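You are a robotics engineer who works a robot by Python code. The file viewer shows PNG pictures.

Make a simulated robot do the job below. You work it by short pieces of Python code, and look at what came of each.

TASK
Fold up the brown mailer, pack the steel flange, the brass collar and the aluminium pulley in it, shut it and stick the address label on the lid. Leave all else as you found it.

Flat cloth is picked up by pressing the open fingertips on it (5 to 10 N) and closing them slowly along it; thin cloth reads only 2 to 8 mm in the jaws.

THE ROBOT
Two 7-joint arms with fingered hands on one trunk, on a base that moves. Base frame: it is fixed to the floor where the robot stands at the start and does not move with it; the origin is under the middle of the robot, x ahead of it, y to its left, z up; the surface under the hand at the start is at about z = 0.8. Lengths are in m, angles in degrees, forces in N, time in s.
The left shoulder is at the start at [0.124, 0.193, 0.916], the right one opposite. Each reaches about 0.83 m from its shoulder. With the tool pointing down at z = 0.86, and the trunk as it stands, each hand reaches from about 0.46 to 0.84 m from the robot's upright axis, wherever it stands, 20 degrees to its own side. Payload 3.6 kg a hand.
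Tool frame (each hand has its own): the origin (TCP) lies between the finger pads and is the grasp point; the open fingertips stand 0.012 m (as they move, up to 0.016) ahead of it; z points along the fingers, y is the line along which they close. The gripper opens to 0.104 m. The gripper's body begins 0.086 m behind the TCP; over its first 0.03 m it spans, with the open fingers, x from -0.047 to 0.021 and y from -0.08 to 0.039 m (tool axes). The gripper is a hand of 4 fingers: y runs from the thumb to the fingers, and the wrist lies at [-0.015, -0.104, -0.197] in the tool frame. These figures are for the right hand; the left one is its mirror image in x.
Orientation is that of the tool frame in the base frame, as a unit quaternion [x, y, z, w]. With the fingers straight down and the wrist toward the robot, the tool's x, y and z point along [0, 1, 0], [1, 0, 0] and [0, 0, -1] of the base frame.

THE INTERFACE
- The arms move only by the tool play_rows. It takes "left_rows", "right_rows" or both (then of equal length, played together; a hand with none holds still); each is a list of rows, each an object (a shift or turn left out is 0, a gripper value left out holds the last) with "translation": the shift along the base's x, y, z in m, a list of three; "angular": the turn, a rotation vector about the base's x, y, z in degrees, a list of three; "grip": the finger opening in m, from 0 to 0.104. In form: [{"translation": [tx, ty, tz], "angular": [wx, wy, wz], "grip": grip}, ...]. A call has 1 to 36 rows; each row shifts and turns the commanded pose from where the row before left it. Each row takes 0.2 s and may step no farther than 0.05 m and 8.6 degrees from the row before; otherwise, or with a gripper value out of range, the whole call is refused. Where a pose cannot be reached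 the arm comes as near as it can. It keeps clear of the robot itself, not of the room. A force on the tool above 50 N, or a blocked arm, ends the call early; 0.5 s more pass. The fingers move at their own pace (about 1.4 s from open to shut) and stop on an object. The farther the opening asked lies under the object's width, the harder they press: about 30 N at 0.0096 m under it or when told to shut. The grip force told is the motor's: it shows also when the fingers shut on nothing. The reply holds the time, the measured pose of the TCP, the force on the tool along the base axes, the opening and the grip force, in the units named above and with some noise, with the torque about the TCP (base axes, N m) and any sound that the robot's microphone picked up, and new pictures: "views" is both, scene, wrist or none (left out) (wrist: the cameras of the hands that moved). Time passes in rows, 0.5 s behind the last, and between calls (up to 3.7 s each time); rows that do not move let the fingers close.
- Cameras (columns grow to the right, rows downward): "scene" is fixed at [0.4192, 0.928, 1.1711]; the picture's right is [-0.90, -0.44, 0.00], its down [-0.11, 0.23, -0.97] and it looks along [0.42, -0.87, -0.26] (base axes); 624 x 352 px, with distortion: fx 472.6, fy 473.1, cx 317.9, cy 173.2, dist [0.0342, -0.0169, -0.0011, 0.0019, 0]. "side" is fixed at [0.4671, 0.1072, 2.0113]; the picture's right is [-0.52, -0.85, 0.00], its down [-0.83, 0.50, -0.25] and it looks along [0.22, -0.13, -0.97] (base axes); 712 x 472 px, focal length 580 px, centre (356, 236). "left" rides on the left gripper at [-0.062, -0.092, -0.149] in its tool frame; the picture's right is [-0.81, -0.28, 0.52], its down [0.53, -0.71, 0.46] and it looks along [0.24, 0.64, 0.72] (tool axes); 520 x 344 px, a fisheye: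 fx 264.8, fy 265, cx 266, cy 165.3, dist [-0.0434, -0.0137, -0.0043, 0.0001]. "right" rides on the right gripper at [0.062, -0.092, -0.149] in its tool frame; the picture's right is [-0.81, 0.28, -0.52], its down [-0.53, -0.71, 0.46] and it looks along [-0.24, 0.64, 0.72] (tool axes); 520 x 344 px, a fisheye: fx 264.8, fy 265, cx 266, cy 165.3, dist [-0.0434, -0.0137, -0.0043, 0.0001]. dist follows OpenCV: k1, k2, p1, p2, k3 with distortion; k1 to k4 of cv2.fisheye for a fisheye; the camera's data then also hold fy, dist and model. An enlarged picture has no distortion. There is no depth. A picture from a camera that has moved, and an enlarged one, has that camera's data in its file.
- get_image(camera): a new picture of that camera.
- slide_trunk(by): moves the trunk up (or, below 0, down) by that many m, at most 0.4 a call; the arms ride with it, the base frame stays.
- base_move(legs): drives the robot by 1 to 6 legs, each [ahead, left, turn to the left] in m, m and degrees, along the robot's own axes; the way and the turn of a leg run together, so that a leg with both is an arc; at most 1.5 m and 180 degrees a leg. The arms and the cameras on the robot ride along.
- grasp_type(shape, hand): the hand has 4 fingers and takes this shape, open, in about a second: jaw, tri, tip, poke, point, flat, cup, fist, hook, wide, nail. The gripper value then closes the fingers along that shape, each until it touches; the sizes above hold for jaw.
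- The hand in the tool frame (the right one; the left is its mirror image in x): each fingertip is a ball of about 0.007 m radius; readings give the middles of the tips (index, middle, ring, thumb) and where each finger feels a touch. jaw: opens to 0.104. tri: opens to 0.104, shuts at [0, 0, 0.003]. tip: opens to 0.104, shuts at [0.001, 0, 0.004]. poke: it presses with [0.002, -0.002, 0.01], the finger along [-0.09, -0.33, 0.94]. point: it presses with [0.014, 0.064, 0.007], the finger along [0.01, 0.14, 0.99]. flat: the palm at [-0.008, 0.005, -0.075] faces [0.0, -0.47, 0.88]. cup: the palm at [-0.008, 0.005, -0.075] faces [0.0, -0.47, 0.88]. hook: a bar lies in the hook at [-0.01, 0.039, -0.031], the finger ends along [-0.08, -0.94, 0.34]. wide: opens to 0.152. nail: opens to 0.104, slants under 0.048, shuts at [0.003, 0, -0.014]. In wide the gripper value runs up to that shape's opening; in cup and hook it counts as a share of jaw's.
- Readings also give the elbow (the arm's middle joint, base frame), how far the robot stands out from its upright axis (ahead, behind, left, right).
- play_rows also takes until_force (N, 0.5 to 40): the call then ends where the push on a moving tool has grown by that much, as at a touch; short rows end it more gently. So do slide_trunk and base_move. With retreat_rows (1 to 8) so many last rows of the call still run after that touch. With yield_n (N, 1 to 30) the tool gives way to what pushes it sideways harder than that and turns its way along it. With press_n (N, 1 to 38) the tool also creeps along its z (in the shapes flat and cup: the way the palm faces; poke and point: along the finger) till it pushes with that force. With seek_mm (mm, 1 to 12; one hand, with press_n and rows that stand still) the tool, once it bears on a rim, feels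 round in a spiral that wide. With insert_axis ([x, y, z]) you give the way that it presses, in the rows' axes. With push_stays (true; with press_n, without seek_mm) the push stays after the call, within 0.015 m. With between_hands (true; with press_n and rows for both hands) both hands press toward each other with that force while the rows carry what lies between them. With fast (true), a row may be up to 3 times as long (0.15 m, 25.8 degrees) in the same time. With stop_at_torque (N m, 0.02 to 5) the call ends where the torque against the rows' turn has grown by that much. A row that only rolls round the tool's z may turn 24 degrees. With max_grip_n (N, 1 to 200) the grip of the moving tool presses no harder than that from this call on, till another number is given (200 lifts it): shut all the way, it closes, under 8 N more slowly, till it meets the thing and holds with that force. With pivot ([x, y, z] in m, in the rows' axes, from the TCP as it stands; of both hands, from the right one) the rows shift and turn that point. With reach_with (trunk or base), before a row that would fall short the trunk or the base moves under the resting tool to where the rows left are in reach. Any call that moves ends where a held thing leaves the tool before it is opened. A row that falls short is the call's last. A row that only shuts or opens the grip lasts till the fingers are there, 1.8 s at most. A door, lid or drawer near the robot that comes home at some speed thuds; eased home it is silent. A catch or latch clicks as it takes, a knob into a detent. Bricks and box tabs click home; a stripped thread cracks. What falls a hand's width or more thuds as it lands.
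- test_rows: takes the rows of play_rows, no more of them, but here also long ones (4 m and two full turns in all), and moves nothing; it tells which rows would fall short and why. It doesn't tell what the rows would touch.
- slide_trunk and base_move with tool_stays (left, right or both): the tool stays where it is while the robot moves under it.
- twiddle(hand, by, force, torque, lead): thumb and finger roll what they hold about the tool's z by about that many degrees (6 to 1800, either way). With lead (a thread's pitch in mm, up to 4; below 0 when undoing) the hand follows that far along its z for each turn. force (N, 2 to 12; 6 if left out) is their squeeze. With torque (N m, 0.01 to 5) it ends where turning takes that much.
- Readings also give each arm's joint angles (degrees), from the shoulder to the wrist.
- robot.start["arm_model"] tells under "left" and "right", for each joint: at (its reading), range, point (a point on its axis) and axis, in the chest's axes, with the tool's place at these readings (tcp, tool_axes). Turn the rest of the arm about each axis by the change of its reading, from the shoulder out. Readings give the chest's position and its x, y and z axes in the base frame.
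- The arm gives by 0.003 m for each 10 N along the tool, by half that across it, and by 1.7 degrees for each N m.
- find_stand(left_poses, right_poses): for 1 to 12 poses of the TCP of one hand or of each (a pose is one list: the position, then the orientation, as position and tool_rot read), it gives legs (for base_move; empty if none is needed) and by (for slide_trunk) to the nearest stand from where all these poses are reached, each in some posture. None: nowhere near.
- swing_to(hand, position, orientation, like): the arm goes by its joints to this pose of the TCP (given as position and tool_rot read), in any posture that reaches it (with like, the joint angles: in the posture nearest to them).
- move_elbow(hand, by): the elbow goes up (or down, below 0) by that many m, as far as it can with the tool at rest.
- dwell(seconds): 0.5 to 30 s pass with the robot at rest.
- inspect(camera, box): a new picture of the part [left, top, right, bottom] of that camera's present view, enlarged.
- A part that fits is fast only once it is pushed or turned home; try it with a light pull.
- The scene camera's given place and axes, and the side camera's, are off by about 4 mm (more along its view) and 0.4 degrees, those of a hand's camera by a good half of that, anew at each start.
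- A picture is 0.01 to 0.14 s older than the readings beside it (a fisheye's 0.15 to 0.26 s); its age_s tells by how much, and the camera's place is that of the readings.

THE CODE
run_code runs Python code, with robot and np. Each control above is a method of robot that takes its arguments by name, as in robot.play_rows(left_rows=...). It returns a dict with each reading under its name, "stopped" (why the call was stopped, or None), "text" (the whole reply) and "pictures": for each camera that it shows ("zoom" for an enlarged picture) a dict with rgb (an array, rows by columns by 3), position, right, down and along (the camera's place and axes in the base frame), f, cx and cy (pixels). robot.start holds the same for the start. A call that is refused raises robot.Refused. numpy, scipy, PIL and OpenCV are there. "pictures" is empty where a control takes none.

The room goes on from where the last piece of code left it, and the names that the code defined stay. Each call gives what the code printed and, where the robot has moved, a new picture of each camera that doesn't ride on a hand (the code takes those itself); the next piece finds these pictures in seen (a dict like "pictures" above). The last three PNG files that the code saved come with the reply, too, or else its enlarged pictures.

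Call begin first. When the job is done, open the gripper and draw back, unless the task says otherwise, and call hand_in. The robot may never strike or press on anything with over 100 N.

Request:
begin()

```text
The code runs in /workdir/runs/start0.
t: 0.0
left_position: [0.4502, 0.2061, 0.9672]
left_tool_rot: [0.708, 0.707, 0.0, 0.001]
left_contact_force: [-0.4, 0.1, 0.0]
left_torque: [-0.02, 0.04, 0.01]
left_grip_width: 0.1036
left_grip_force: 0.0
left_shape: jaw
left_fingertips: [[-0.0063, 0.0587, 0.0026], [0.011, 0.0595, 0.0036], [0.0279, 0.0598, 0.0002], [-0.0003, -0.059, 0.0019]]
left_joint angles: [145.4, 56.4, -48.0, 123.8, 91.0, -115.2, 62.8]
left_elbow: [0.3085, 0.44, 0.9782]
right_position: [0.4122, -0.2334, 1.0204]
right_tool_rot: [0.708, 0.707, 0.0, 0.0]
right_contact_force: [1.2, 0.2, -0.7]
right_torque: [0.0, 0.0, 0.02]
right_grip_width: 0.1036
right_grip_force: 0.1
right_shape: jaw
right_fingertips: [[0.0056, 0.058, 0.0024], [-0.0116, 0.0587, 0.0038], [-0.0283, 0.0595, -0.0002], [-0.0006, -0.0583, 0.0021]]
right_joint angles: [164.9, 61.6, -58.4, 118.6, -77.9, 115.2, -120.9]
right_elbow: [0.2621, -0.4541, 1.0209]
trunk travel left (down, up): [-0.15, 0.386]
robot x, y, heading: [-0.0065, -0.0025, -0.1]
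stands out: [0.527, 0.299, 0.516, 0.529]
chest position: [0.1098, 0.0002, 0.93]
chest axes: [[0.7391, 0.0, -0.6736], [0.0, 1.0, 0.0], [0.6736, 0.0, 0.7391]]
at 0 s; pictures: scene, side
```

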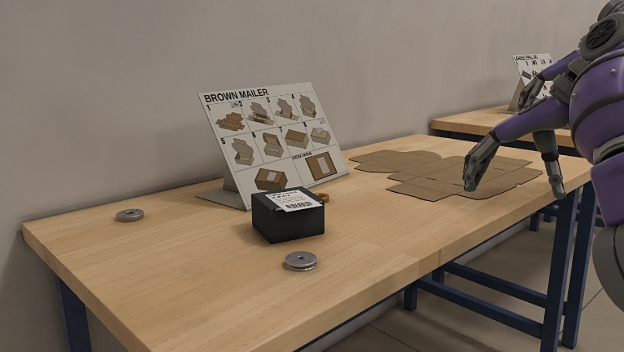

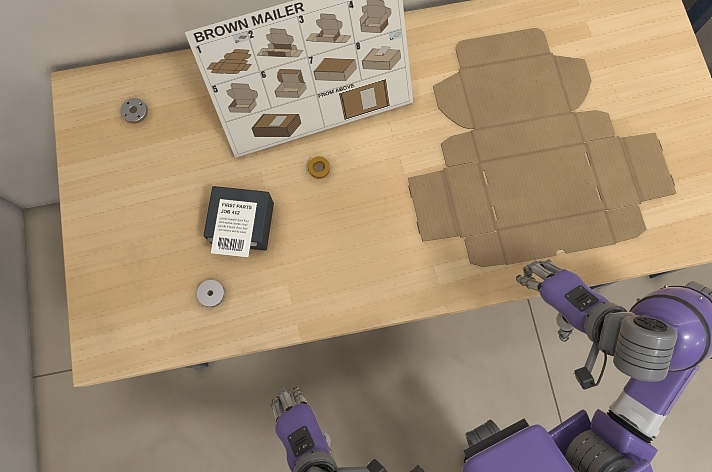

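```python
from PIL import Image
import cv2, json
print(robot.start.keys())
print(json.dumps(robot.start['arm_model'])[:3000])
def save(p,name):
    Image.fromarray(p['rgb']).save(name)
r=robot.inspect(camera='side',box=[180,0,420,160]); save(r['pictures']['zoom'],'a.png'); print(r['pictures']['zoom']['rgb'].shape)
r=robot.inspect(camera='scene',box=[190,75,360,215]); save(r['pictures']['zoom'],'b.png')
r=robot.inspect(camera='side',box=[390,10,700,280]); save(r['pictures']['zoom'],'c.png')
print({k:v for k,v in r['pictures']['zoom'].items() if k!='rgb'})
print(r['text'])
```

```text
dict_keys(['stopped', 'text', 't', 'left_position', 'left_tool_rot', 'left_contact_force', 'left_torque', 'left_grip_width', 'left_grip_force', 'left_shape', 'left_fingertips', 'left_joint angles', 'left_elbow', 'right_position', 'right_tool_rot', 'right_contact_force', 'right_torque', 'right_grip_width', 'right_grip_force', 'right_shape', 'right_fingertips', 'right_joint angles', 'right_elbow', 'trunk travel left (down, up)', 'robot x, y, heading', 'stands out', 'chest position', 'chest axes', 'pictures', 'arm_model'])
{"left": {"at": [145.45, 56.4, -47.96, 123.83, 90.96, -115.17, 62.82], "range": [[-66.0, 170.0], [-23.0, 147.0], [-147.0, 147.0], [2.0, 144.0], [-164.0, 164.0], [-115.0, 115.0], [-172.0, 172.0]], "point": [[0.02, 0.1246, 0.0], [0.02, 0.1926, 0.0], [0.0494, 0.2706, 0.0427], [0.1121, 0.4405, 0.1681], [0.085, 0.3798, 0.2383], [0.0181, 0.2221, 0.3333], [0.0722, 0.2221, 0.3231]], "axis": [[0.0, -1.0, 0.0], [-0.8236, 0.0, 0.5672], [-0.3139, -0.833, -0.4557], [0.928, -0.3705, 0.0381], [0.3413, 0.8051, -0.485], [-0.1646, -0.4568, -0.8742], [-0.9827, -0.0001, 0.1851]], "slides": [false, false, false, false, false, false, false], "tcp": [0.2282, 0.2071, 0.2578], "tool_axes": [[-0.0001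, 1.0, 0.0], [0.7392, 0.0, 0.6735], [0.6735, 0.0001, -0.7392]]}, "right": {"at": [164.89, 61.56, -58.42, 118.57, -77.94, 115.16, -120.9], "range": [[-66.0, 170.0], [-23.0, 147.0], [-147.0, 147.0], [2.0, 144.0], [-164.0, 164.0], [-115.0, 115.0], [-172.0, 172.0]], "point": [[0.02, -0.1246, 0.0], [0.02, -0.1926, 0.0], [0.0316, -0.2749, 0.043], [0.0497, -0.4551, 0.1685], [0.0179, -0.4004, 0.2416], [-0.0471, -0.2483, 0.3464], [0.007, -0.2483, 0.3363]], "axis": [[0.0, -1.0, 0.0], [0.9654, 0.0, -0.2606], [0.1241, -0.8793, 0.4597], [-0.9425, -0.2494, -0.2226], [-0.332, 0.7768, 0.5352], [-0.1584, 0.5134, -0.8434], [0.9828, -0.0001, -0.1847]], "slides": [false, false, false, false, false, false, false], "tcp": [0.163, -0.2333, 0.271], "tool_axes": [[0.0001, 1.0, -0.0001], [0.7389, 0.0, 0.6738], [0.6738, -0.0001, -0.7389]]}}
(472, 712, 3)
{'position': array([0.4671, 0.1072, 2.0113]), 'right': array([-0.5192, -0.8546,  0.    ]), 'down': array([-0.8264,  0.5021, -0.2548]), 'along': array([ 0.2178, -0.1323, -0.967 ]), 'f': 1014.8, 'cx': 89.7, 'cy': 395.1, 'age_s': 0.028}
1.75 times; it has an f, cx and cy of its own
at 0 s; pictures: a.png, b.png, c.png
```

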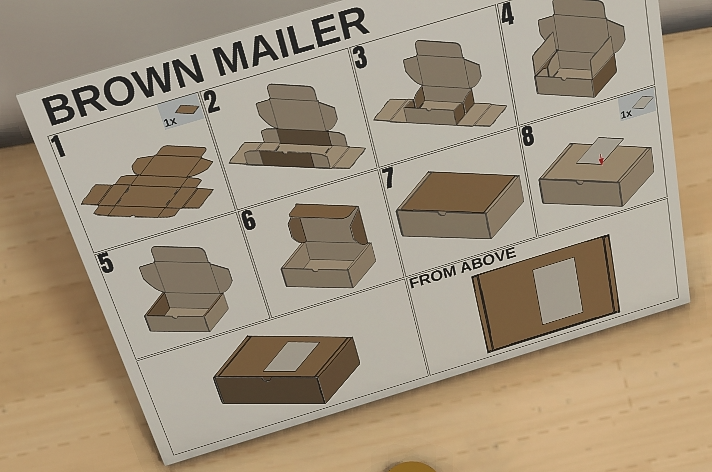

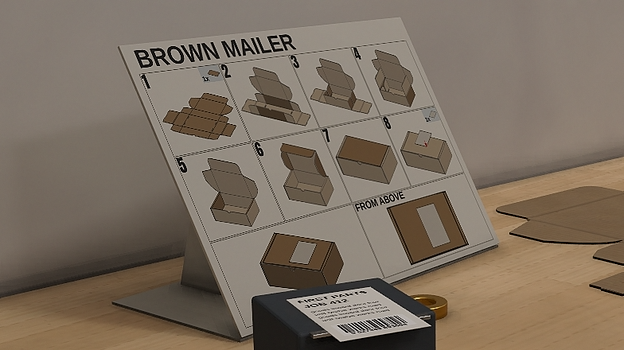

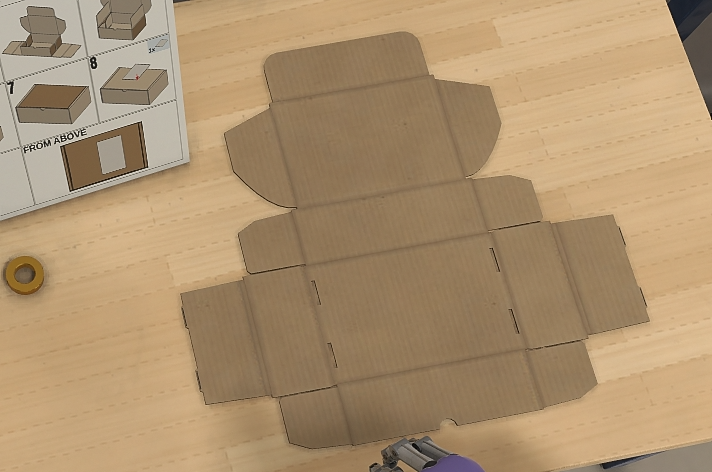

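```python
r=robot.inspect(camera='side',box=[195,20,315,100]); save(r['pictures']['zoom'],'a.png')
r=robot.inspect(camera='side',box=[295,0,415,80]); save(r['pictures']['zoom'],'b.png')
r=robot.inspect(camera='side',box=[215,60,335,150]); save(r['pictures']['zoom'],'c.png')
```

```text
at 0 s; pictures: a.png, b.png, c.png
```

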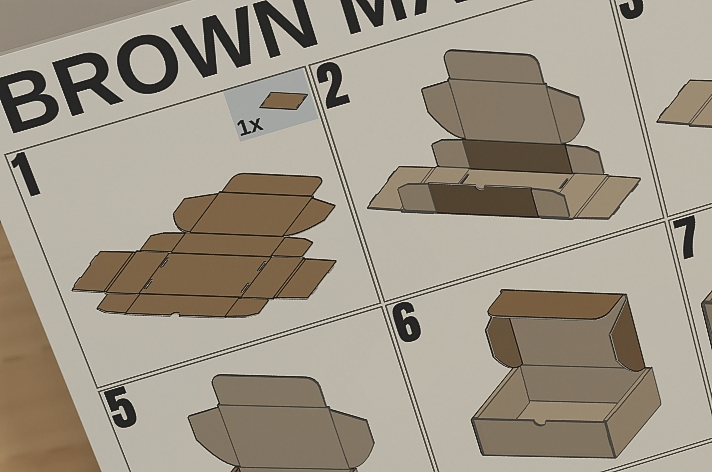

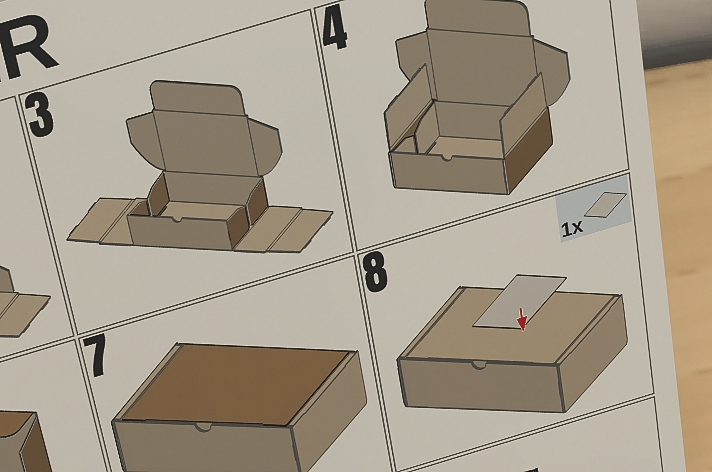

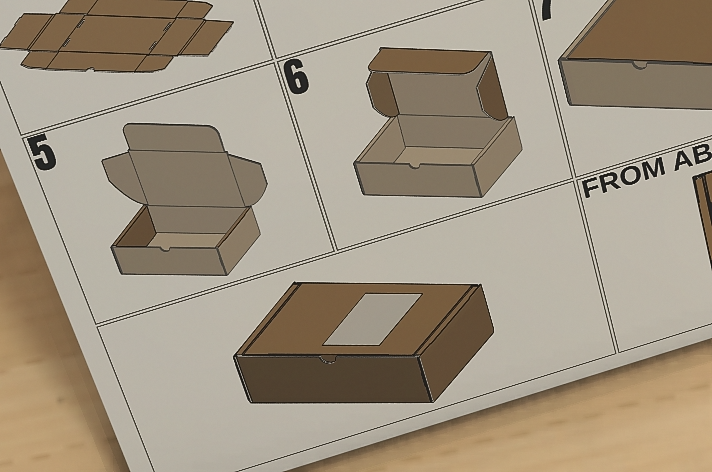

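```python
from scipy.spatial.transform import Rotation as Rot
def ray(p,u,v):
    x=(u-p['cx'])/p['f']; y=(v-p['cy'])/p.get('fy',p['f'])
    if p.get('dist') is not None and np.any(np.array(p['dist'])!=0):
        K=np.array([[p['f'],0,p['cx']],[0,p.get('fy',p['f']),p['cy']],[0,0,1.]])
        pt=np.array([[[u,v]]],float)
        if 'fish' in str(p.get('model','')):
            x,y=cv2.fisheye.undistortPoints(pt,K,np.array(p['dist'],float))[0,0]
        else:
            x,y=cv2.undistortPoints(pt,K,np.array(p['dist'],float))[0,0]
    d=np.array(p['right'])*x+np.array(p['down'])*y+np.array(p['along'])
    return np.array(p['position'],float),d/np.linalg.norm(d)
def onz(p,u,v,z):
    o,d=ray(p,u,v); return o+d*(z-o[2])/d[2]
def proj(p,P):
    P=np.atleast_2d(np.array(P,float))-np.array(p['position'])
    c=np.stack([P@np.array(p['right']),P@np.array(p['down']),P@np.array(p['along'])],1)
    K=np.array([[p['f'],0,p['cx']],[0,p.get('fy',p['f']),p['cy']],[0,0,1.]])
    if p.get('dist') is not None and np.any(np.array(p['dist'])!=0):
        if 'fish' in str(p.get('model','')):
            return cv2.fisheye.projectPoints(c[:,None,:],np.zeros(3),np.zeros(3),K,np.array(p['dist'],float))[0][:,0]
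        return cv2.projectPoints(c[:,None,:],np.zeros(3),np.zeros(3),K,np.array(p['dist'],float))[0][:,0]
    return np.stack([c[:,0]/c[:,2]*K[0,0]+K[0,2],c[:,1]/c[:,2]*K[1,1]+K[1,2]],1)
def tri(*obs):
    A=np.zeros((3,3));b=np.zeros(3)
    for p,u,v in obs:
        o,d=ray(p,u,v); M=np.eye(3)-np.outer(d,d); A+=M;b+=M@o
    X=np.linalg.solve(A,b)
    return X,[float(np.linalg.norm(np.cross(X-ray(p,u,v)[0],ray(p,u,v)[1]))) for p,u,v in obs]
np.set_printoptions(precision=4,suppress=True,linewidth=160)
S0=robot.start['pictures']
for k,p in S0.items(): print(k,{a:b for a,b in p.items() if a!='rgb'})
z1=robot.inspect(camera='side',box=[400,130,580,270])['pictures']['zoom']; save(z1,'a.png')
z2=robot.inspect(camera='side',box=[530,100,690,260])['pictures']['zoom']; save(z2,'b.png')
z3=robot.inspect(camera='scene',box=[340,130,560,220])['pictures']['zoom']; save(z3,'c.png')
```

```text
scene {'position': array([0.4192, 0.928 , 1.1711]), 'right': array([-0.8992, -0.4376,  0.    ]), 'down': array([-0.1124,  0.2309, -0.9665]), 'along': array([ 0.4229, -0.869 , -0.2568]), 'f': 472.6, 'cx': 317.9, 'cy': 173.2, 'fy': 473.1, 'dist': array([ 0.0342, -0.0169, -0.0011,  0.0019,  0.    ]), 'model': 'radial', 'age_s': 0.041}
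right {'position': array([ 0.319 , -0.173 ,  1.1682]), 'right': array([ 0.2757, -0.8098,  0.5179]), 'down': array([-0.7133, -0.5335, -0.4545]), 'along': array([ 0.6443, -0.2442, -0.7248]), 'f': 264.8, 'cx': 266.0, 'cy': 165.3, 'fy': 265.0, 'dist': array([-0.0434, -0.0137, -0.0043,  0.0001]), 'model': 'fisheye', 'age_s': 0.182}
left {'position': array([0.3585, 0.1454, 1.1167]), 'right': array([-0.2766, -0.8095, -0.5179]), 'down': array([-0.7131,  0.5342, -0.4541]), 'along': array([ 0.6442,  0.2436, -0.725 ]), 'f': 264.8, 'cx': 266.0, 'cy': 165.3, 'fy': 265.0, 'dist': array([-0.0434, -0.0137, -0.0043,  0.0001]), 'model': 'fisheye', 'age_s': 0.182}
side {'position': array([0.4671, 0.1072, 2.0113]), 'right': array([-0.5192, -0.8546,  0.    ]), 'down': array([-0.8264,  0.5021, -0.2548]), 'along': array([ 0.2178, -0.1323, -0.967 ]), 'f': 580.5, 'cx': 356.0, 'cy': 236.0, 'age_s': 0.028}
at 0 s; pictures: a.png, b.png, c.png
```

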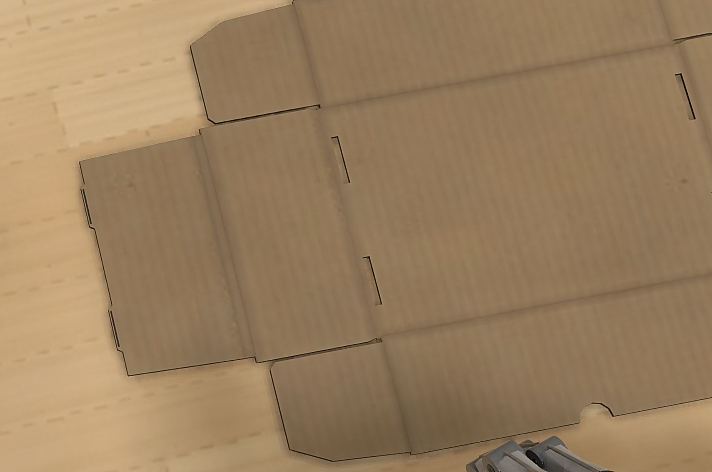

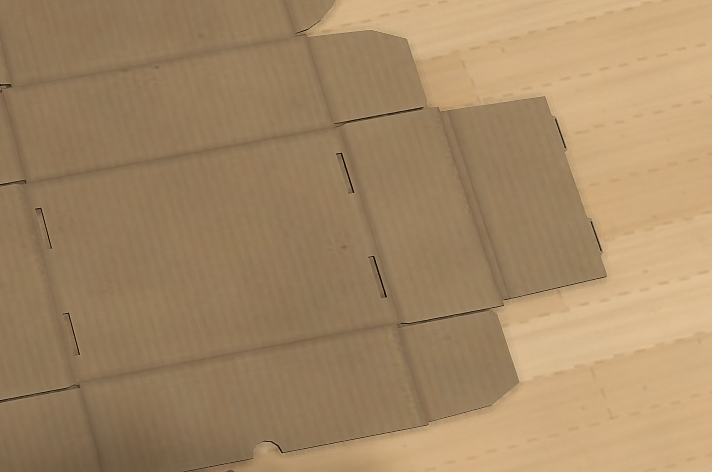

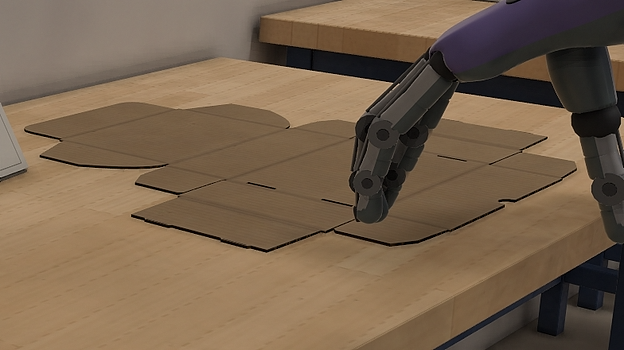

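```python
print(tri((z1,128,375),(z3,267,249)))
print(tri((z1,80,161),(z3,132,214)))
print(tri((z2,606,276),(z3,548,138)))
for n,(p,u,v) in dict(FL=(z1,381,339),BL=(z1,320,107),FR=(z2,401,324),BR=(z2,340,124),LF=(z1,128,375),LB=(z1,80,161),RF=(z2,606,276),RB=(z2,545,97)).items():
    print(n,onz(p,u,v,0.803))
def rect(p,org,ang,xr,yr,z,res=0.0005):
    # top view: image up = +X local, image left= +Y local
    a=np.radians(ang); ex=np.array([np.cos(a),np.sin(a)]); ey=np.array([-np.sin(a),np.cos(a)])
    xs=np.arange(xr[1],xr[0],-res); ys=np.arange(yr[1],yr[0],-res)
    X,Y=np.meshgrid(xs,ys,indexing='ij')
    P=np.stack([org[0]+X*ex[0]+Y*ey[0],org[1]+X*ex[1]+Y*ey[1],np.full(X.shape,z)],-1).reshape(-1,3)
    uv=proj(p,P).reshape(X.shape+(2,)).astype(np.float32)
    return cv2.remap(p['rgb'],uv[...,0],uv[...,1],cv2.INTER_CUBIC)
```

```text
(array([ 0.6493, -0.1722,  0.8131]), [0.004468003368978877, 0.004468003368978782])
(array([ 0.7855, -0.2242,  0.8123]), [0.005151072568624092, 0.005151072568623863])
(array([ 0.4533, -0.7005,  0.8151]), [0.003597451509814686, 0.003597451509814711])
FL [ 0.5912 -0.3252  0.803 ]
BL [ 0.7428 -0.3817  0.803 ]
FR [ 0.5062 -0.5552  0.803 ]
BR [ 0.6576 -0.6133  0.803 ]
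LF [ 0.6553 -0.1739  0.803 ]
LB [ 0.7932 -0.2258  0.803 ]
RF [ 0.4568 -0.7085  0.803 ]
RB [ 0.594 -0.761  0.803]
at 0 s; pictures: none, as the robot has not moved
```

```python
zz=robot.inspect(camera='side',box=[395,15,690,275])['pictures']['zoom']
C0=np.array([0.6245,-0.469]); A0=-20.45
im=rect(zz,C0,A0,(-0.2,0.44),(-0.32,0.32),0.803,0.0007).copy()
def grid(im,xr,yr,res,step=0.05):
    im=np.ascontiguousarray(im)
    for x in np.arange(np.ceil(xr[0]/step)*step,xr[1],step):
        r=int(round((xr[1]-x)/res)); cv2.line(im,(0,r),(14,r),(255,0,0),1); cv2.putText(im,'%d'%round(x*1000),(16,r+4),0,0.4,(255,0,0),1)
    for y in np.arange(np.ceil(yr[0]/step)*step,yr[1],step):
        c=int(round((yr[1]-y)/res)); cv2.line(im,(c,0),(c,14),(255,0,0),1); cv2.putText(im,'%d'%round(y*1000),(c-10,26),0,0.4,(255,0,0),1)
    return im
Image.fromarray(grid(im,(-0.2,0.44),(-0.32,0.32),0.0007)).save('a.png'); print(im.shape)
```

```text
(915, 915, 3)
at 0 s; pictures: a.png
```

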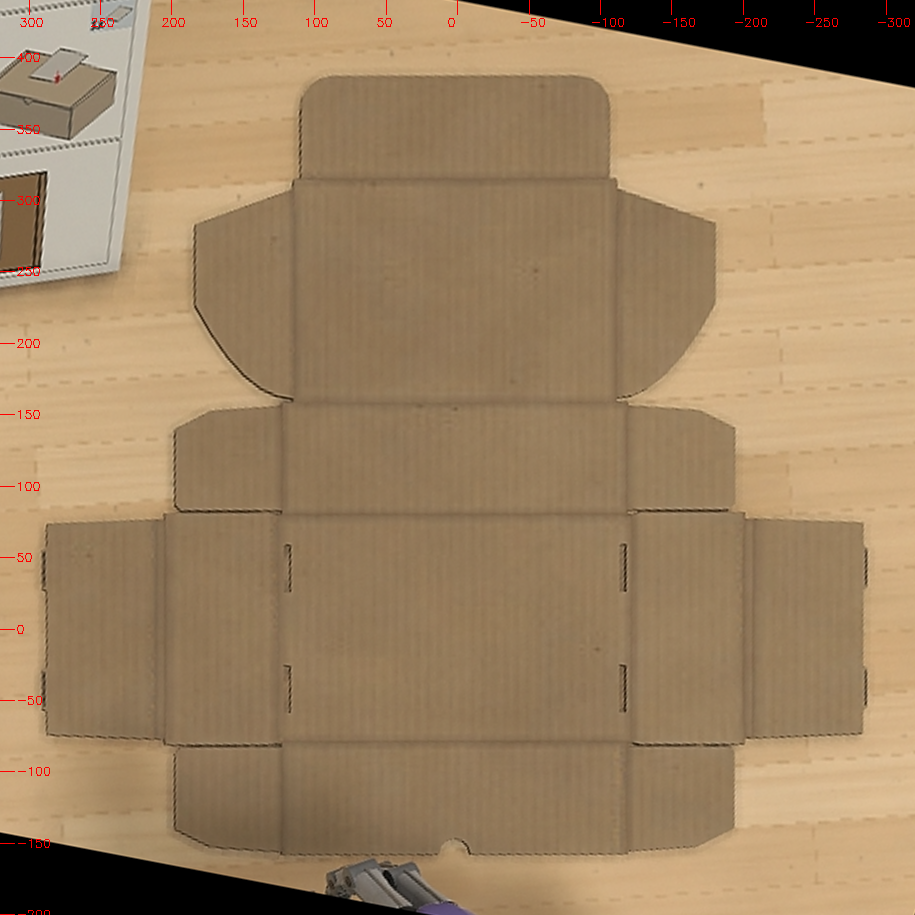

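```python
def Rz(a): return Rot.from_euler('z',a,degrees=True).as_matrix()
def tobox(P): 
    P=np.array(P,float); return Rz(-A0)@(P-np.array([C0[0],C0[1],0]))
s=S0['side']
for n,(u,v) in dict(edgeL=(74,386),edgeM=(500,305),edgeR=(650,275),backL=(52,72),right1=(683,0),right2=(711,68),flange=(133,109),collar=(318,167),pulley=(210,292),card1=(236,157),card2=(413,103)).items():
    P=onz(s,u,v,0.803); print(n,P,tobox(P))
print('robot',tobox([0,0,0]))
save(robot.get_image(camera='right')['pictures']['right'],'a.png')
save(robot.get_image(camera='left')['pictures']['left'],'b.png')
save(robot.inspect(camera='side',box=[170,170,310,320])['pictures']['zoom'],'c.png')
```

```text
edgeL [0.7672 0.5899 0.803 ] [-0.2363  1.042   0.803 ]
edgeM [ 0.4559 -0.2376  0.803 ] [-0.2388  0.1579  0.803 ]
edgeR [ 0.3435 -0.5452  0.803 ] [-0.2367 -0.1696  0.803 ]
backL [1.4434 0.3413 0.803 ] [0.4842 1.0453 0.803 ]
right1 [ 0.8328 -1.0373  0.803 ] [ 0.3937 -0.4597  0.803 ]
right2 [ 0.6557 -0.9753  0.803 ] [ 0.2062 -0.4634  0.803 ]
flange [1.2601 0.2214 0.803 ] [0.3543 0.869  0.803 ]
collar [ 0.9186 -0.0683  0.803 ] [0.1356 0.4782 0.803 ]
pulley [0.7945 0.2669 0.803 ] [-0.0979  0.7489  0.803 ]
card1 [1.0342 0.0761 0.803 ] [0.1934 0.6539 0.803 ]
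card2 [ 0.9407 -0.3333  0.803 ] [0.2489 0.2376 0.803 ]
robot [-0.749   0.2212  0.    ]
at 0 s; pictures: a.png, b.png, c.png
```

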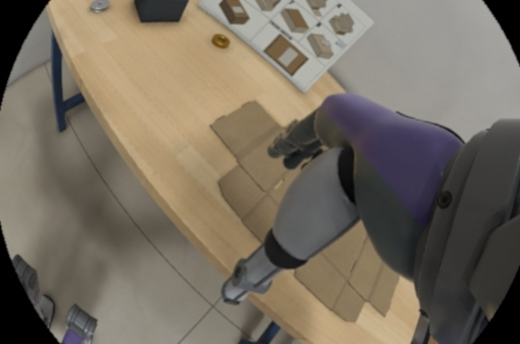

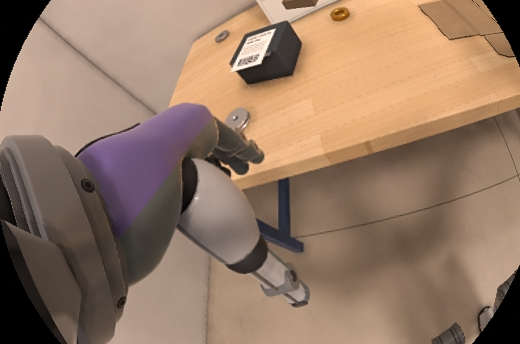

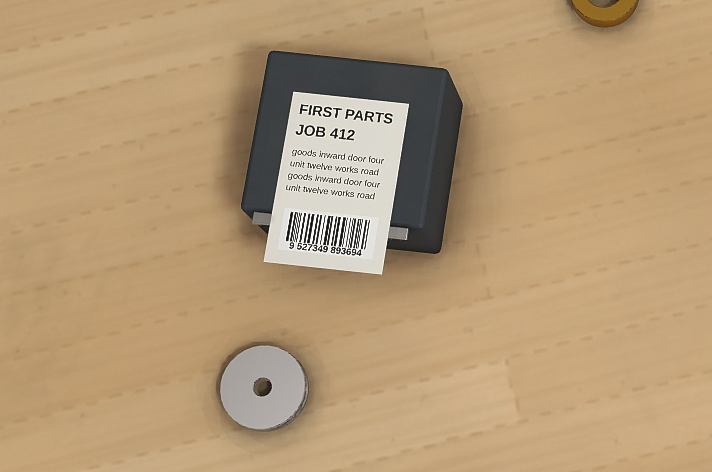

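```python
r=robot.slide_trunk(by=0.3); print(r['text'])
def frombox(P):
    return Rz(A0)@np.array(P,float)+np.array([C0[0],C0[1],0])
def drive_to(P,head,**kw):
    x,y,h=ST['robot x, y, heading']
    d=Rz(-h)@np.array([P[0]-x,P[1]-y,0])
    legs=[]
    if np.hypot(d[0],d[1])>0.002: legs.append([d[0],d[1],0])
    if abs(head-h)>0.3: legs.append([0,0,head-h])
    return robot.base_move(legs=[[float(a) for a in l] for l in legs],**kw)
ST=r
P=frombox([-0.72,0,0]); print(P)
r=drive_to(P,A0); ST=r; print(r['text'])
```

```text
t: 4.2
left_position: [0.4508, 0.2067, 1.2644]
left_tool_rot: [0.708, 0.707, -0.001, 0.0]
left_contact_force: [-0.1, -0.3, 0.4]
left_torque: [-0.03, -0.01, 0.02]
left_grip_width: 0.1036
left_grip_force: 0.0
left_shape: jaw
left_fingertips: [[-0.0063, 0.0587, 0.0026], [0.011, 0.0595, 0.0036], [0.0279, 0.0598, 0.0002], [-0.0003, -0.059, 0.0019]]
left_joint angles: [118.2, 49.4, -45.1, 113.4, 77.9, -115.2, 53.3]
left_elbow: [0.2717, 0.4157, 1.2596]
right_position: [0.412, -0.2336, 1.3195]
right_tool_rot: [0.708, 0.707, 0.0, -0.001]
right_contact_force: [-0.7, 0.5, -0.1]
right_torque: [0.01, 0.01, 0.01]
right_grip_width: 0.1036
right_grip_force: 0.0
right_shape: jaw
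right_fingertips: [[0.0056, 0.058, 0.0024], [-0.0116, 0.0587, 0.0038], [-0.0283, 0.0595, -0.0002], [-0.0006, -0.0583, 0.0021]]
right_joint angles: [134.2, 55.3, -53.2, 110.3, -90.5, 115.1, -128.0]
right_elbow: [0.235, -0.4366, 1.3091]
trunk travel left (down, up): [-0.45, 0.086]
robot x, y, heading: [-0.0065, -0.0025, -0.1]
stands out: [0.527, 0.26, 0.494, 0.513]
chest position: [0.0393, 0.0004, 1.2294]
chest axes: [[0.9196, 0.0, -0.3929], [0.0, 1.0, 0.0], [0.3929, 0.0, 0.9196]]
[-0.0501 -0.2174  0.    ]
t: 7.9
left_position: [0.4526, -0.175, 1.2659]
left_tool_rot: [0.819, 0.574, 0.0, 0.0]
left_contact_force: [0.0, -0.1, -0.1]
left_torque: [0.02, -0.01, 0.01]
left_grip_width: 0.1036
left_grip_force: 0.1
left_shape: jaw
left_fingertips: [[-0.0063, 0.0587, 0.0026], [0.011, 0.0595, 0.0036], [0.0279, 0.0598, 0.0002], [-0.0003, -0.059, 0.0019]]
left_joint angles: [118.3, 49.4, -45.2, 113.3, 77.9, -115.2, 53.2]
left_elbow: [0.3564, 0.0822, 1.2596]
right_position: [0.2654, -0.5769, 1.32]
right_tool_rot: [0.818, 0.575, 0.002, 0.0]
right_contact_force: [-0.4, 0.4, 0.2]
right_torque: [0.02, -0.01, 0.0]
right_grip_width: 0.1036
right_grip_force: 0.0
right_shape: jaw
right_fingertips: [[0.0056, 0.058, 0.0024], [-0.0116, 0.0587, 0.0038], [-0.0283, 0.0595, -0.0002], [-0.0006, -0.0583, 0.0021]]
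right_joint angles: [134.3, 55.3, -53.1, 110.2, -90.6, 115.1, -128.1]
right_elbow: [0.0284, -0.7054, 1.3063]
trunk travel left (down, up): [-0.451, 0.086]
robot x, y, heading: [-0.043, -0.2186, -19.7]
stands out: [0.527, 0.26, 0.494, 0.512]
chest position: [-0.0072, -0.2302, 1.2299]
chest axes: [[0.8647, -0.3131, -0.3928], [0.3404, 0.9403, -0.0002], [0.3694, -0.1336, 0.9196]]
at 8 s; pictures: scene, side
```

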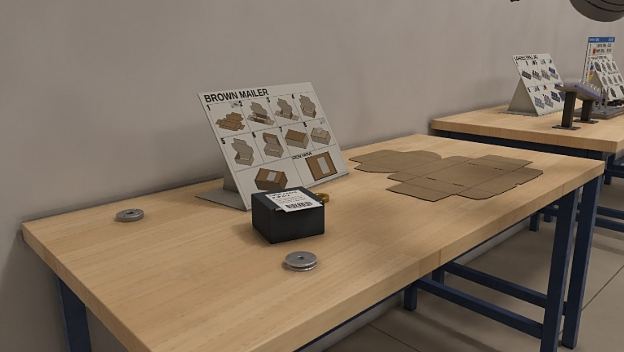

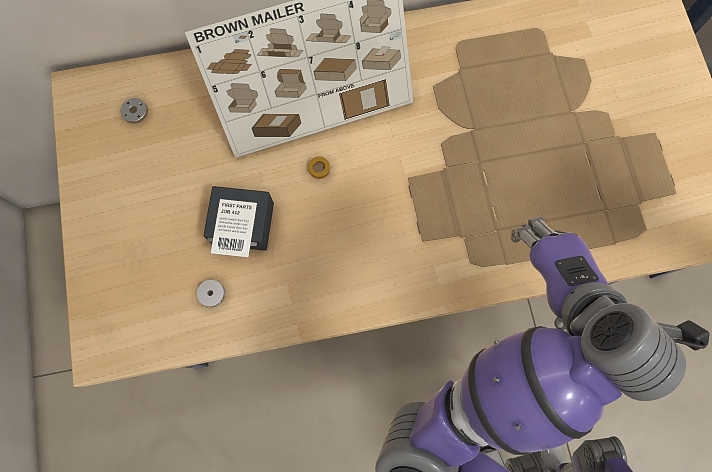

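```python
RW=Rz(A0); OW=np.array([C0[0],C0[1],0.])
def W(P): return RW.T@(np.array(P,float)-OW)
def B(P): return RW@np.array(P,float)+OW
def upd(r):
    global ST
    if 'left_position' in r: ST=r
    return r
def pose(h):
    return W(ST[h+'_position']), RW.T@Rot.from_quat(ST[h+'_tool_rot']).as_matrix()
def force(h): return RW.T@np.array(ST[h+'_contact_force'])
def tips(h):
    p,R=pose(h); return p+np.array(ST[h+'_fingertips'])@R.T
def rv(ax,deg): 
    ax={'x':[1,0,0],'y':[0,1,0],'z':[0,0,1]}.get(ax,ax) if isinstance(ax,str) else ax
    ax=np.array(ax,float); return Rot.from_rotvec(ax/np.linalg.norm(ax)*np.radians(deg)).as_matrix()
DOWN=np.array([[0,1,0],[1,0,0],[0,0,-1.]]).T
def show(hs=('left','right')):
    if isinstance(hs,str): hs=[hs]
    print('t',ST['t'],'stopped',ST['stopped'])
    for h in hs:
        p,R=pose(h)
        print(' ',h,ST[h+'_shape'],'p',p,'y',R[:,1].round(2),'z',R[:,2].round(2),'F',force(h).round(1),'w',ST[h+'_grip_width'],'gf',ST[h+'_grip_force'],'q',ST[h+'_joint angles'])
    ex=[l for l in ST['text'].split('\n') if not any(l.startswith(k) for k in ['t:','left_pos','right_pos','left_tool','right_tool','left_contact','right_contact','left_torque','right_torque','left_grip','right_grip','left_shape','right_shape','left_fingertips','right_fingertips','left_joint','right_joint','left_elbow','right_elbow','trunk tr','robot x','stands','chest'])]
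    if ex: print('  >>',' | '.join(ex))
def mkrows(p0,R0,wps,step=0.04,astep=8.0):
    # wps: list of (p,R[,grip]); W frame
    rows=[]
    for wp in wps:
        p1=p0 if wp[0] is None else np.array(wp[0],float); R1=R0 if wp[1] is None else wp[1]
        w=np.degrees(Rot.from_matrix(R1@R0.T).as_rotvec())
        n=max(1,int(np.ceil(np.linalg.norm(p1-p0)/step-1e-6)),int(np.ceil(np.linalg.norm(w)/astep-1e-6)))
        for i in range(n):
            row={'translation':(RW@(p1-p0)/n).tolist(),'angular':(RW@w/n).tolist()}
            if len(wp)>2 and wp[2] is not None: row['grip']=float(wp[2])
            rows.append(row)
        p0,R0=p1,R1
    return rows
def test(h,wps):
    p,R=pose(h); rows=mkrows(p,R,wps,step=1,astep=170)
    return robot.test_rows(**{h+'_rows':rows})['text']
def path(h,wps,step=0.04,astep=8.0,quiet=False,**kw):
    p,R=pose(h); rows=mkrows(p,R,wps,step,astep)
    for i in range(0,len(rows),36):
        r=upd(robot.play_rows(**{h+'_rows':rows[i:i+36]},**kw))
        if r['stopped']: break
    if not quiet: show(h)
    return r
def go(h,p=None,R=None,g=None,**kw): return path(h,[(p,R,g)],**kw)
def rel(h,d,step=0.04,g=None,quiet=False,**kw):
    d=np.array(d,float); n=max(1,int(np.ceil(np.linalg.norm(d)/step-1e-6)))
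    rows=[{'translation':(RW@d/n).tolist(),**({'grip':g} if g is not None else {})} for i in range(n)]
    for i in range(0,len(rows),36):
        r=upd(robot.play_rows(**{h+'_rows':rows[i:i+36]},**kw))
        if r['stopped']: break
    if not quiet: show(h)
    return r
def shape(h,s): 
    upd(robot.grasp_type(shape=s,hand=h)); print(h,s,ST[h+'_fingertips'])
def grip(h,g,**kw):
    upd(robot.play_rows(**{h+'_rows':[{'grip':g}]},**kw)); print(h,'w',ST[h+'_grip_width'],'gf',ST[h+'_grip_force'],ST[h+'_fingertips'])
def zoomat(cam,P,half=0.15,name=None):
    p=S0[cam]; c=proj(p,B(P))[0]; d=(B(P)-p['position'])@p['along']; hw=half/d*p['f']; H,Wd=p['rgb'].shape[:2]; hh=hw*H/Wd
    c[0]=np.clip(c[0],hw,Wd-hw); c[1]=np.clip(c[1],hh,H-hh)
    z=robot.inspect(camera=cam,box=[int(c[0]-hw),int(c[1]-hh),int(c[0]+hw),int(c[1]+hh)])['pictures']['zoom']
    if name: save(z,name)
    return z
def wrist(h,name=None,scale=1):
    p=robot.get_image(camera=h)['pictures'][h]
    if name: Image.fromarray(p['rgb']).resize((520*scale,344*scale),Image.BICUBIC).save(name)
    return p
show()
print(test('left',[([0.0,0.05,0.86],DOWN)]))
print(test('right',[([-0.16,-0.05,0.86],DOWN)]))
print(test('right',[([0.1,-0.05,0.86],DOWN)]))
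```

```text
t 7.9 stopped None
  left jaw p [-0.2638  0.2154  1.2659] y [1.   0.01 0.  ] z [ 0.  0. -1.] F [ 0.  -0.1 -0.1] w 0.1036 gf 0.1 q [118.3, 49.4, -45.2, 113.3, 77.9, -115.2, 53.2]
  right jaw p [-0.2988 -0.2266  1.32  ] y [1.   0.01 0.  ] z [ 0.  0. -1.] F [-0.5  0.2  0.2] w 0.1036 gf 0.0 q [134.3, 55.3, -53.1, 110.2, -90.6, 115.1, -128.1]
every row is in reach
left fingertips at the last pose, as now bent (base frame): [[0.694, -0.449, 0.858], [0.701, -0.433, 0.857], [0.708, -0.417, 0.86], [0.586, -0.402, 0.859]]
every row is in reach
right fingertips at the last pose, as now bent (base frame): [[0.514, -0.474, 0.857], [0.509, -0.49, 0.856], [0.503, -0.506, 0.86], [0.402, -0.439, 0.858]]
right hand would fall short: row 1 (row 1: the arm is stretched; short by 0.098 m and 0.0 degrees; no clear posture reaches the last pose from here; it does with the base 0.1 m ahead and 0.0 to the left and the trunk moved by -0.15; with reach_with the robot looks for a place from which the rows are in reach)
right fingertips at the last pose, as now bent (base frame): [[0.757, -0.565, 0.857], [0.752, -0.581, 0.856], [0.746, -0.597, 0.86], [0.646, -0.53, 0.858]]
at 8 s; pictures: scene, side
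```

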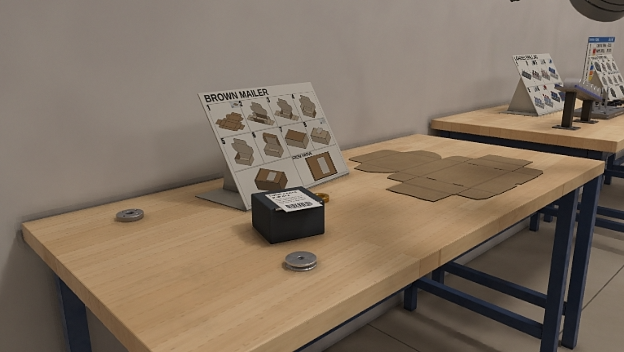

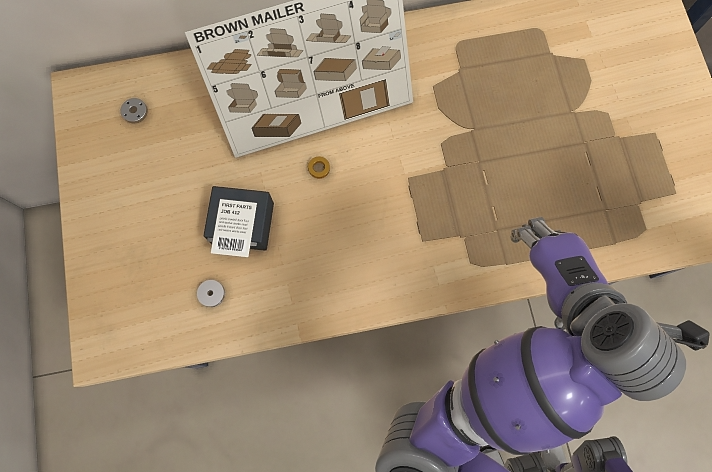

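```python
go('left',[-0.15,0.33,1.0],DOWN)
ims=[]
def snap():
    z=zoomat('scene',pose('left')[0]+[-0.04,0,0.08],0.24); return z['rgb']
for sname,g in [('jaw',0.0),('nail',0.04),('nail',0.0),('poke',None),('point',None),('flat',None)]:
    shape('left',sname)
    if g is not None: grip('left',g)
    print(ST['text'].split('\n')[-1])
    ims.append(snap())
Image.fromarray(np.vstack([np.hstack(ims[0:2]),np.hstack(ims[2:4]),np.hstack(ims[4:6])])).save('a.png')
```

```text
t 9.9 stopped None
  left jaw p [-0.1495  0.329   1.0008] y [ 1.   -0.   -0.01] z [-0.01 -0.   -1.  ] F [ 0.2 -0.6 -0.1] w 0.1036 gf 0.0 q [87.9, 64.7, -61.2, 99.8, 61.1, -66.2, 34.1]
  >> left joints allow a turn about the tool's z of: [110.0, -150.0]
left jaw [[-0.0063, 0.0587, 0.0026], [0.011, 0.0595, 0.0036], [0.0279, 0.0598, 0.0002], [-0.0003, -0.059, 0.0019]]
left w 0.0 gf 16.9 [[-0.0072, 0.0032, 0.004], [0.0106, 0.0028, 0.0039], [0.0268, 0.0034, 0.0001], [0.0, -0.0078, 0.0032]]
chest axes: [[0.8645, -0.3134, -0.393], [0.3408, 0.9401, 0.0], [0.3694, -0.1339, 0.9196]]
left nail [[-0.0008, 0.0521, 0.0042], [0.0095, -0.0055, -0.0438], [0.0246, -0.008, -0.0545], [-0.0003, -0.0556, 0.0029]]
left w 0.0401 gf 0.2 [[-0.0021, 0.0273, -0.0129], [0.009, -0.0041, -0.0471], [0.0251, -0.0075, -0.0553], [-0.001, -0.0274, -0.0155]]
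chest axes: [[0.8645, -0.3134, -0.393], [0.3408, 0.9401, 0.0], [0.3694, -0.1339, 0.9196]]
left nail [[-0.0007, 0.0564, 0.003], [0.009, -0.0041, -0.0471], [0.0251, -0.0075, -0.0553], [-0.0009, -0.0566, 0.0025]]
left w 0.0 gf 3.2 [[-0.0041, 0.004, -0.0127], [0.009, -0.0041, -0.0471], [0.0251, -0.0075, -0.0553], [-0.0035, -0.0086, -0.0134]]
chest axes: [[0.8645, -0.3134, -0.393], [0.3408, 0.9401, 0.0], [0.3694, -0.1339, 0.9196]]
left poke [[-0.0012, 0.0038, 0.004], [0.0095, -0.004, -0.0425], [0.0253, -0.007, -0.0494], [-0.0109, 0.0011, -0.038]]
chest axes: [[0.8645, -0.3134, -0.3929], [0.3408, 0.9401, 0.0], [0.3694, -0.1339, 0.9196]]
left point [[-0.014, 0.0649, -0.0002], [0.0095, -0.0075, -0.0525], [0.0255, -0.0107, -0.0576], [-0.0182, 0.0341, -0.0275]]
chest axes: [[0.8645, -0.3134, -0.3929], [0.3408, 0.9401, 0.0], [0.3694, -0.1339, 0.9196]]
left flat [[-0.0121, 0.0956, -0.0235], [0.0109, 0.0983, -0.0108], [0.0326, 0.0878, -0.0143], [-0.0403, 0.0554, -0.047]]
chest axes: [[0.8645, -0.3134, -0.393], [0.3408, 0.9401, 0.0], [0.3695, -0.1339, 0.9195]]
at 26 s; pictures: scene, side, a.png
```

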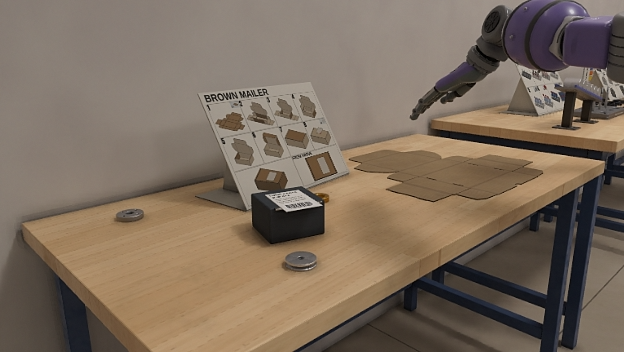

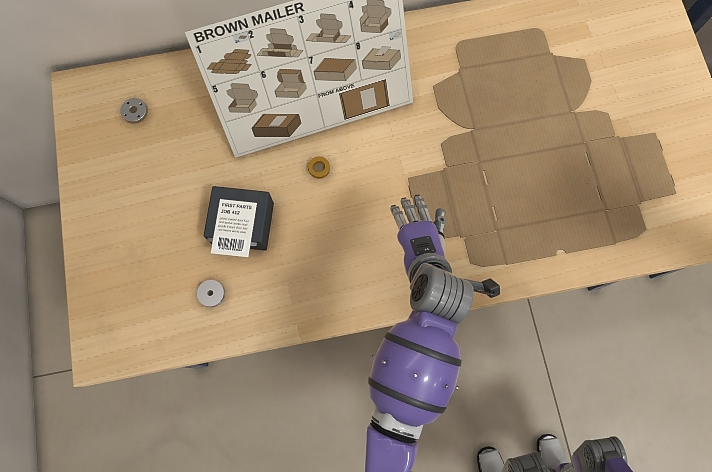

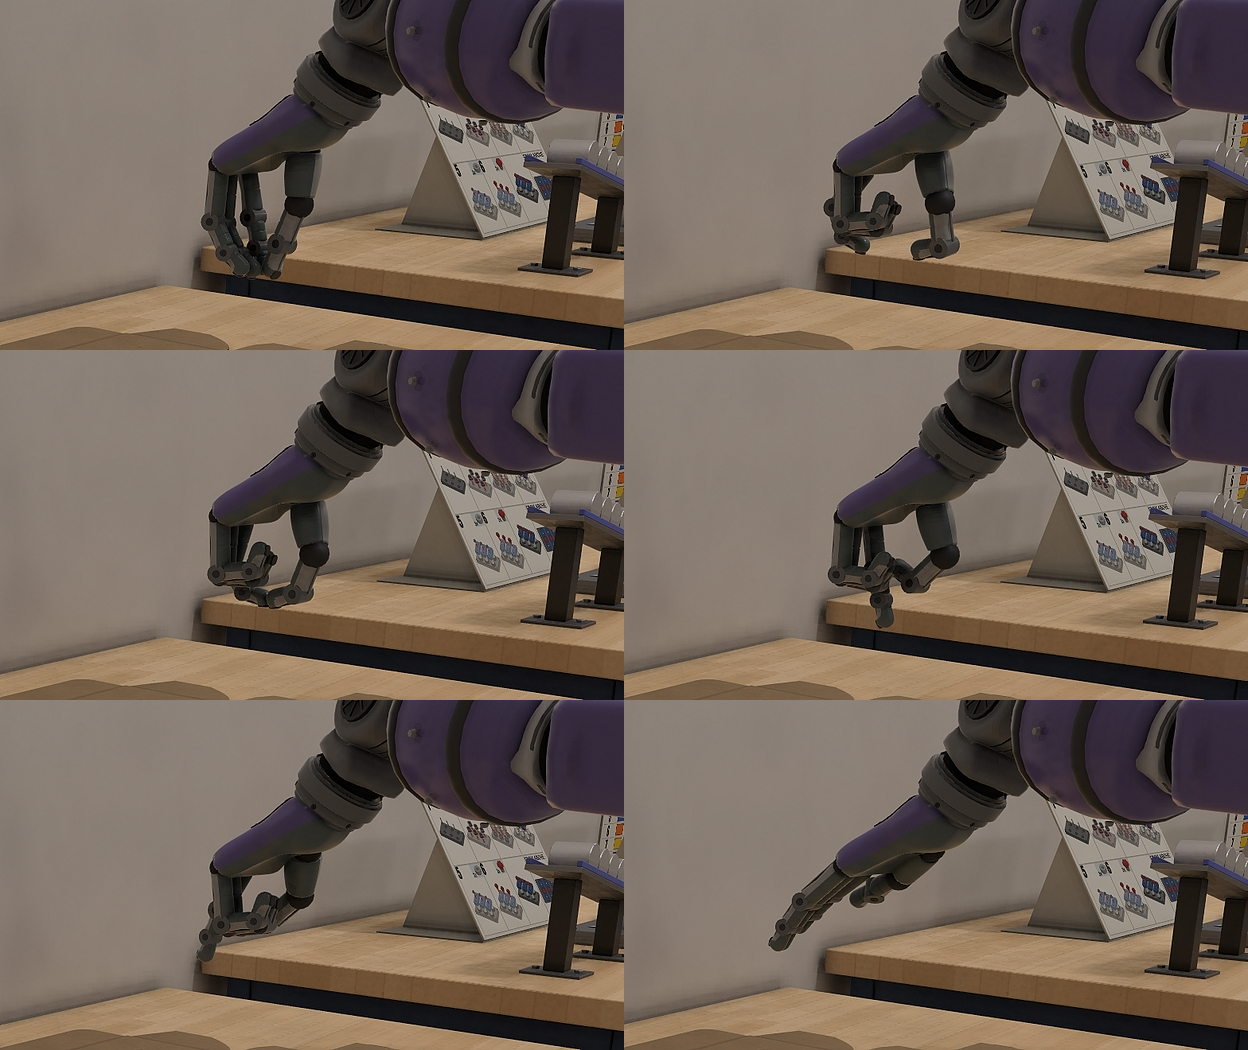

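```python
shape('left','nail'); grip('left',0.04)
z=zoomat('scene',pose('left')[0]+[0,0,0.03],0.08,'a.png')
wrist('left','b.png',2)
go('left',[-0.15,0.33,0.83],DOWN)
rel('left',[0,0,-0.05],step=0.002,until_force=2)
print(tips('left'))
z=zoomat('scene',pose('left')[0]+[0,0,0.02],0.08,'c.png')
print(proj(z,[B(t) for t in tips('left')]))
```

```text
left nail [[-0.0007, 0.0611, 0.0011], [0.0091, -0.0029, -0.0443], [0.0249, -0.0079, -0.0488], [-0.0053, -0.0542, 0.0037]]
left w 0.0419 gf 0.1 [[-0.0007, 0.0279, -0.0137], [0.0088, -0.0035, -0.0474], [0.0249, -0.0072, -0.0549], [-0.0014, -0.0275, -0.0152]]
t 29.9 stopped None
  left nail p [-0.1502  0.3294  0.8279] y [ 1. -0.  0.] z [ 0. -0. -1.] F [0.  1.1 0.3] w 0.0409 gf 0.1 q [71.5, 58.4, -67.7, 88.2, 45.7, -44.1, 40.2]
  >> left joints allow a turn about the tool's z of: [80.0, -130.0]
t 34.5 stopped stopped in row 20 (left hand): the force on the tool changed by as much as was asked; the commanded pose now lies on the row's line, as far along as the tool got
  left nail p [-0.15    0.33    0.7931] y [ 1. -0.  0.] z [ 0. -0. -1.] F [-0.   0.6  0.3] w 0.0409 gf 0.0 q [68.7, 55.4, -67.9, 83.1, 43.4, -40.1, 40.1]
  >> left_touch: [[-0.0054, 0.0244, -0.0067], -, -, -] | left joints allow a turn about the tool's z of: [20.0, -120.0] | stopped in row 20 (left hand): the force on the tool changed by as much as was asked; the commanded pose now lies on the row's line, as far along as the tool got
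[[-0.1232  0.3287  0.8068]
 [-0.1538  0.339   0.8405]
 [-0.1575  0.3549  0.848 ]
 [-0.1779  0.3285  0.8079]]
[[230.4119 177.7067]
 [320.9322  90.8397]
 [301.267   79.489 ]
 [417.9979 225.8408]]
at 34 s; pictures: scene, side, a.png, b.png, c.png
```

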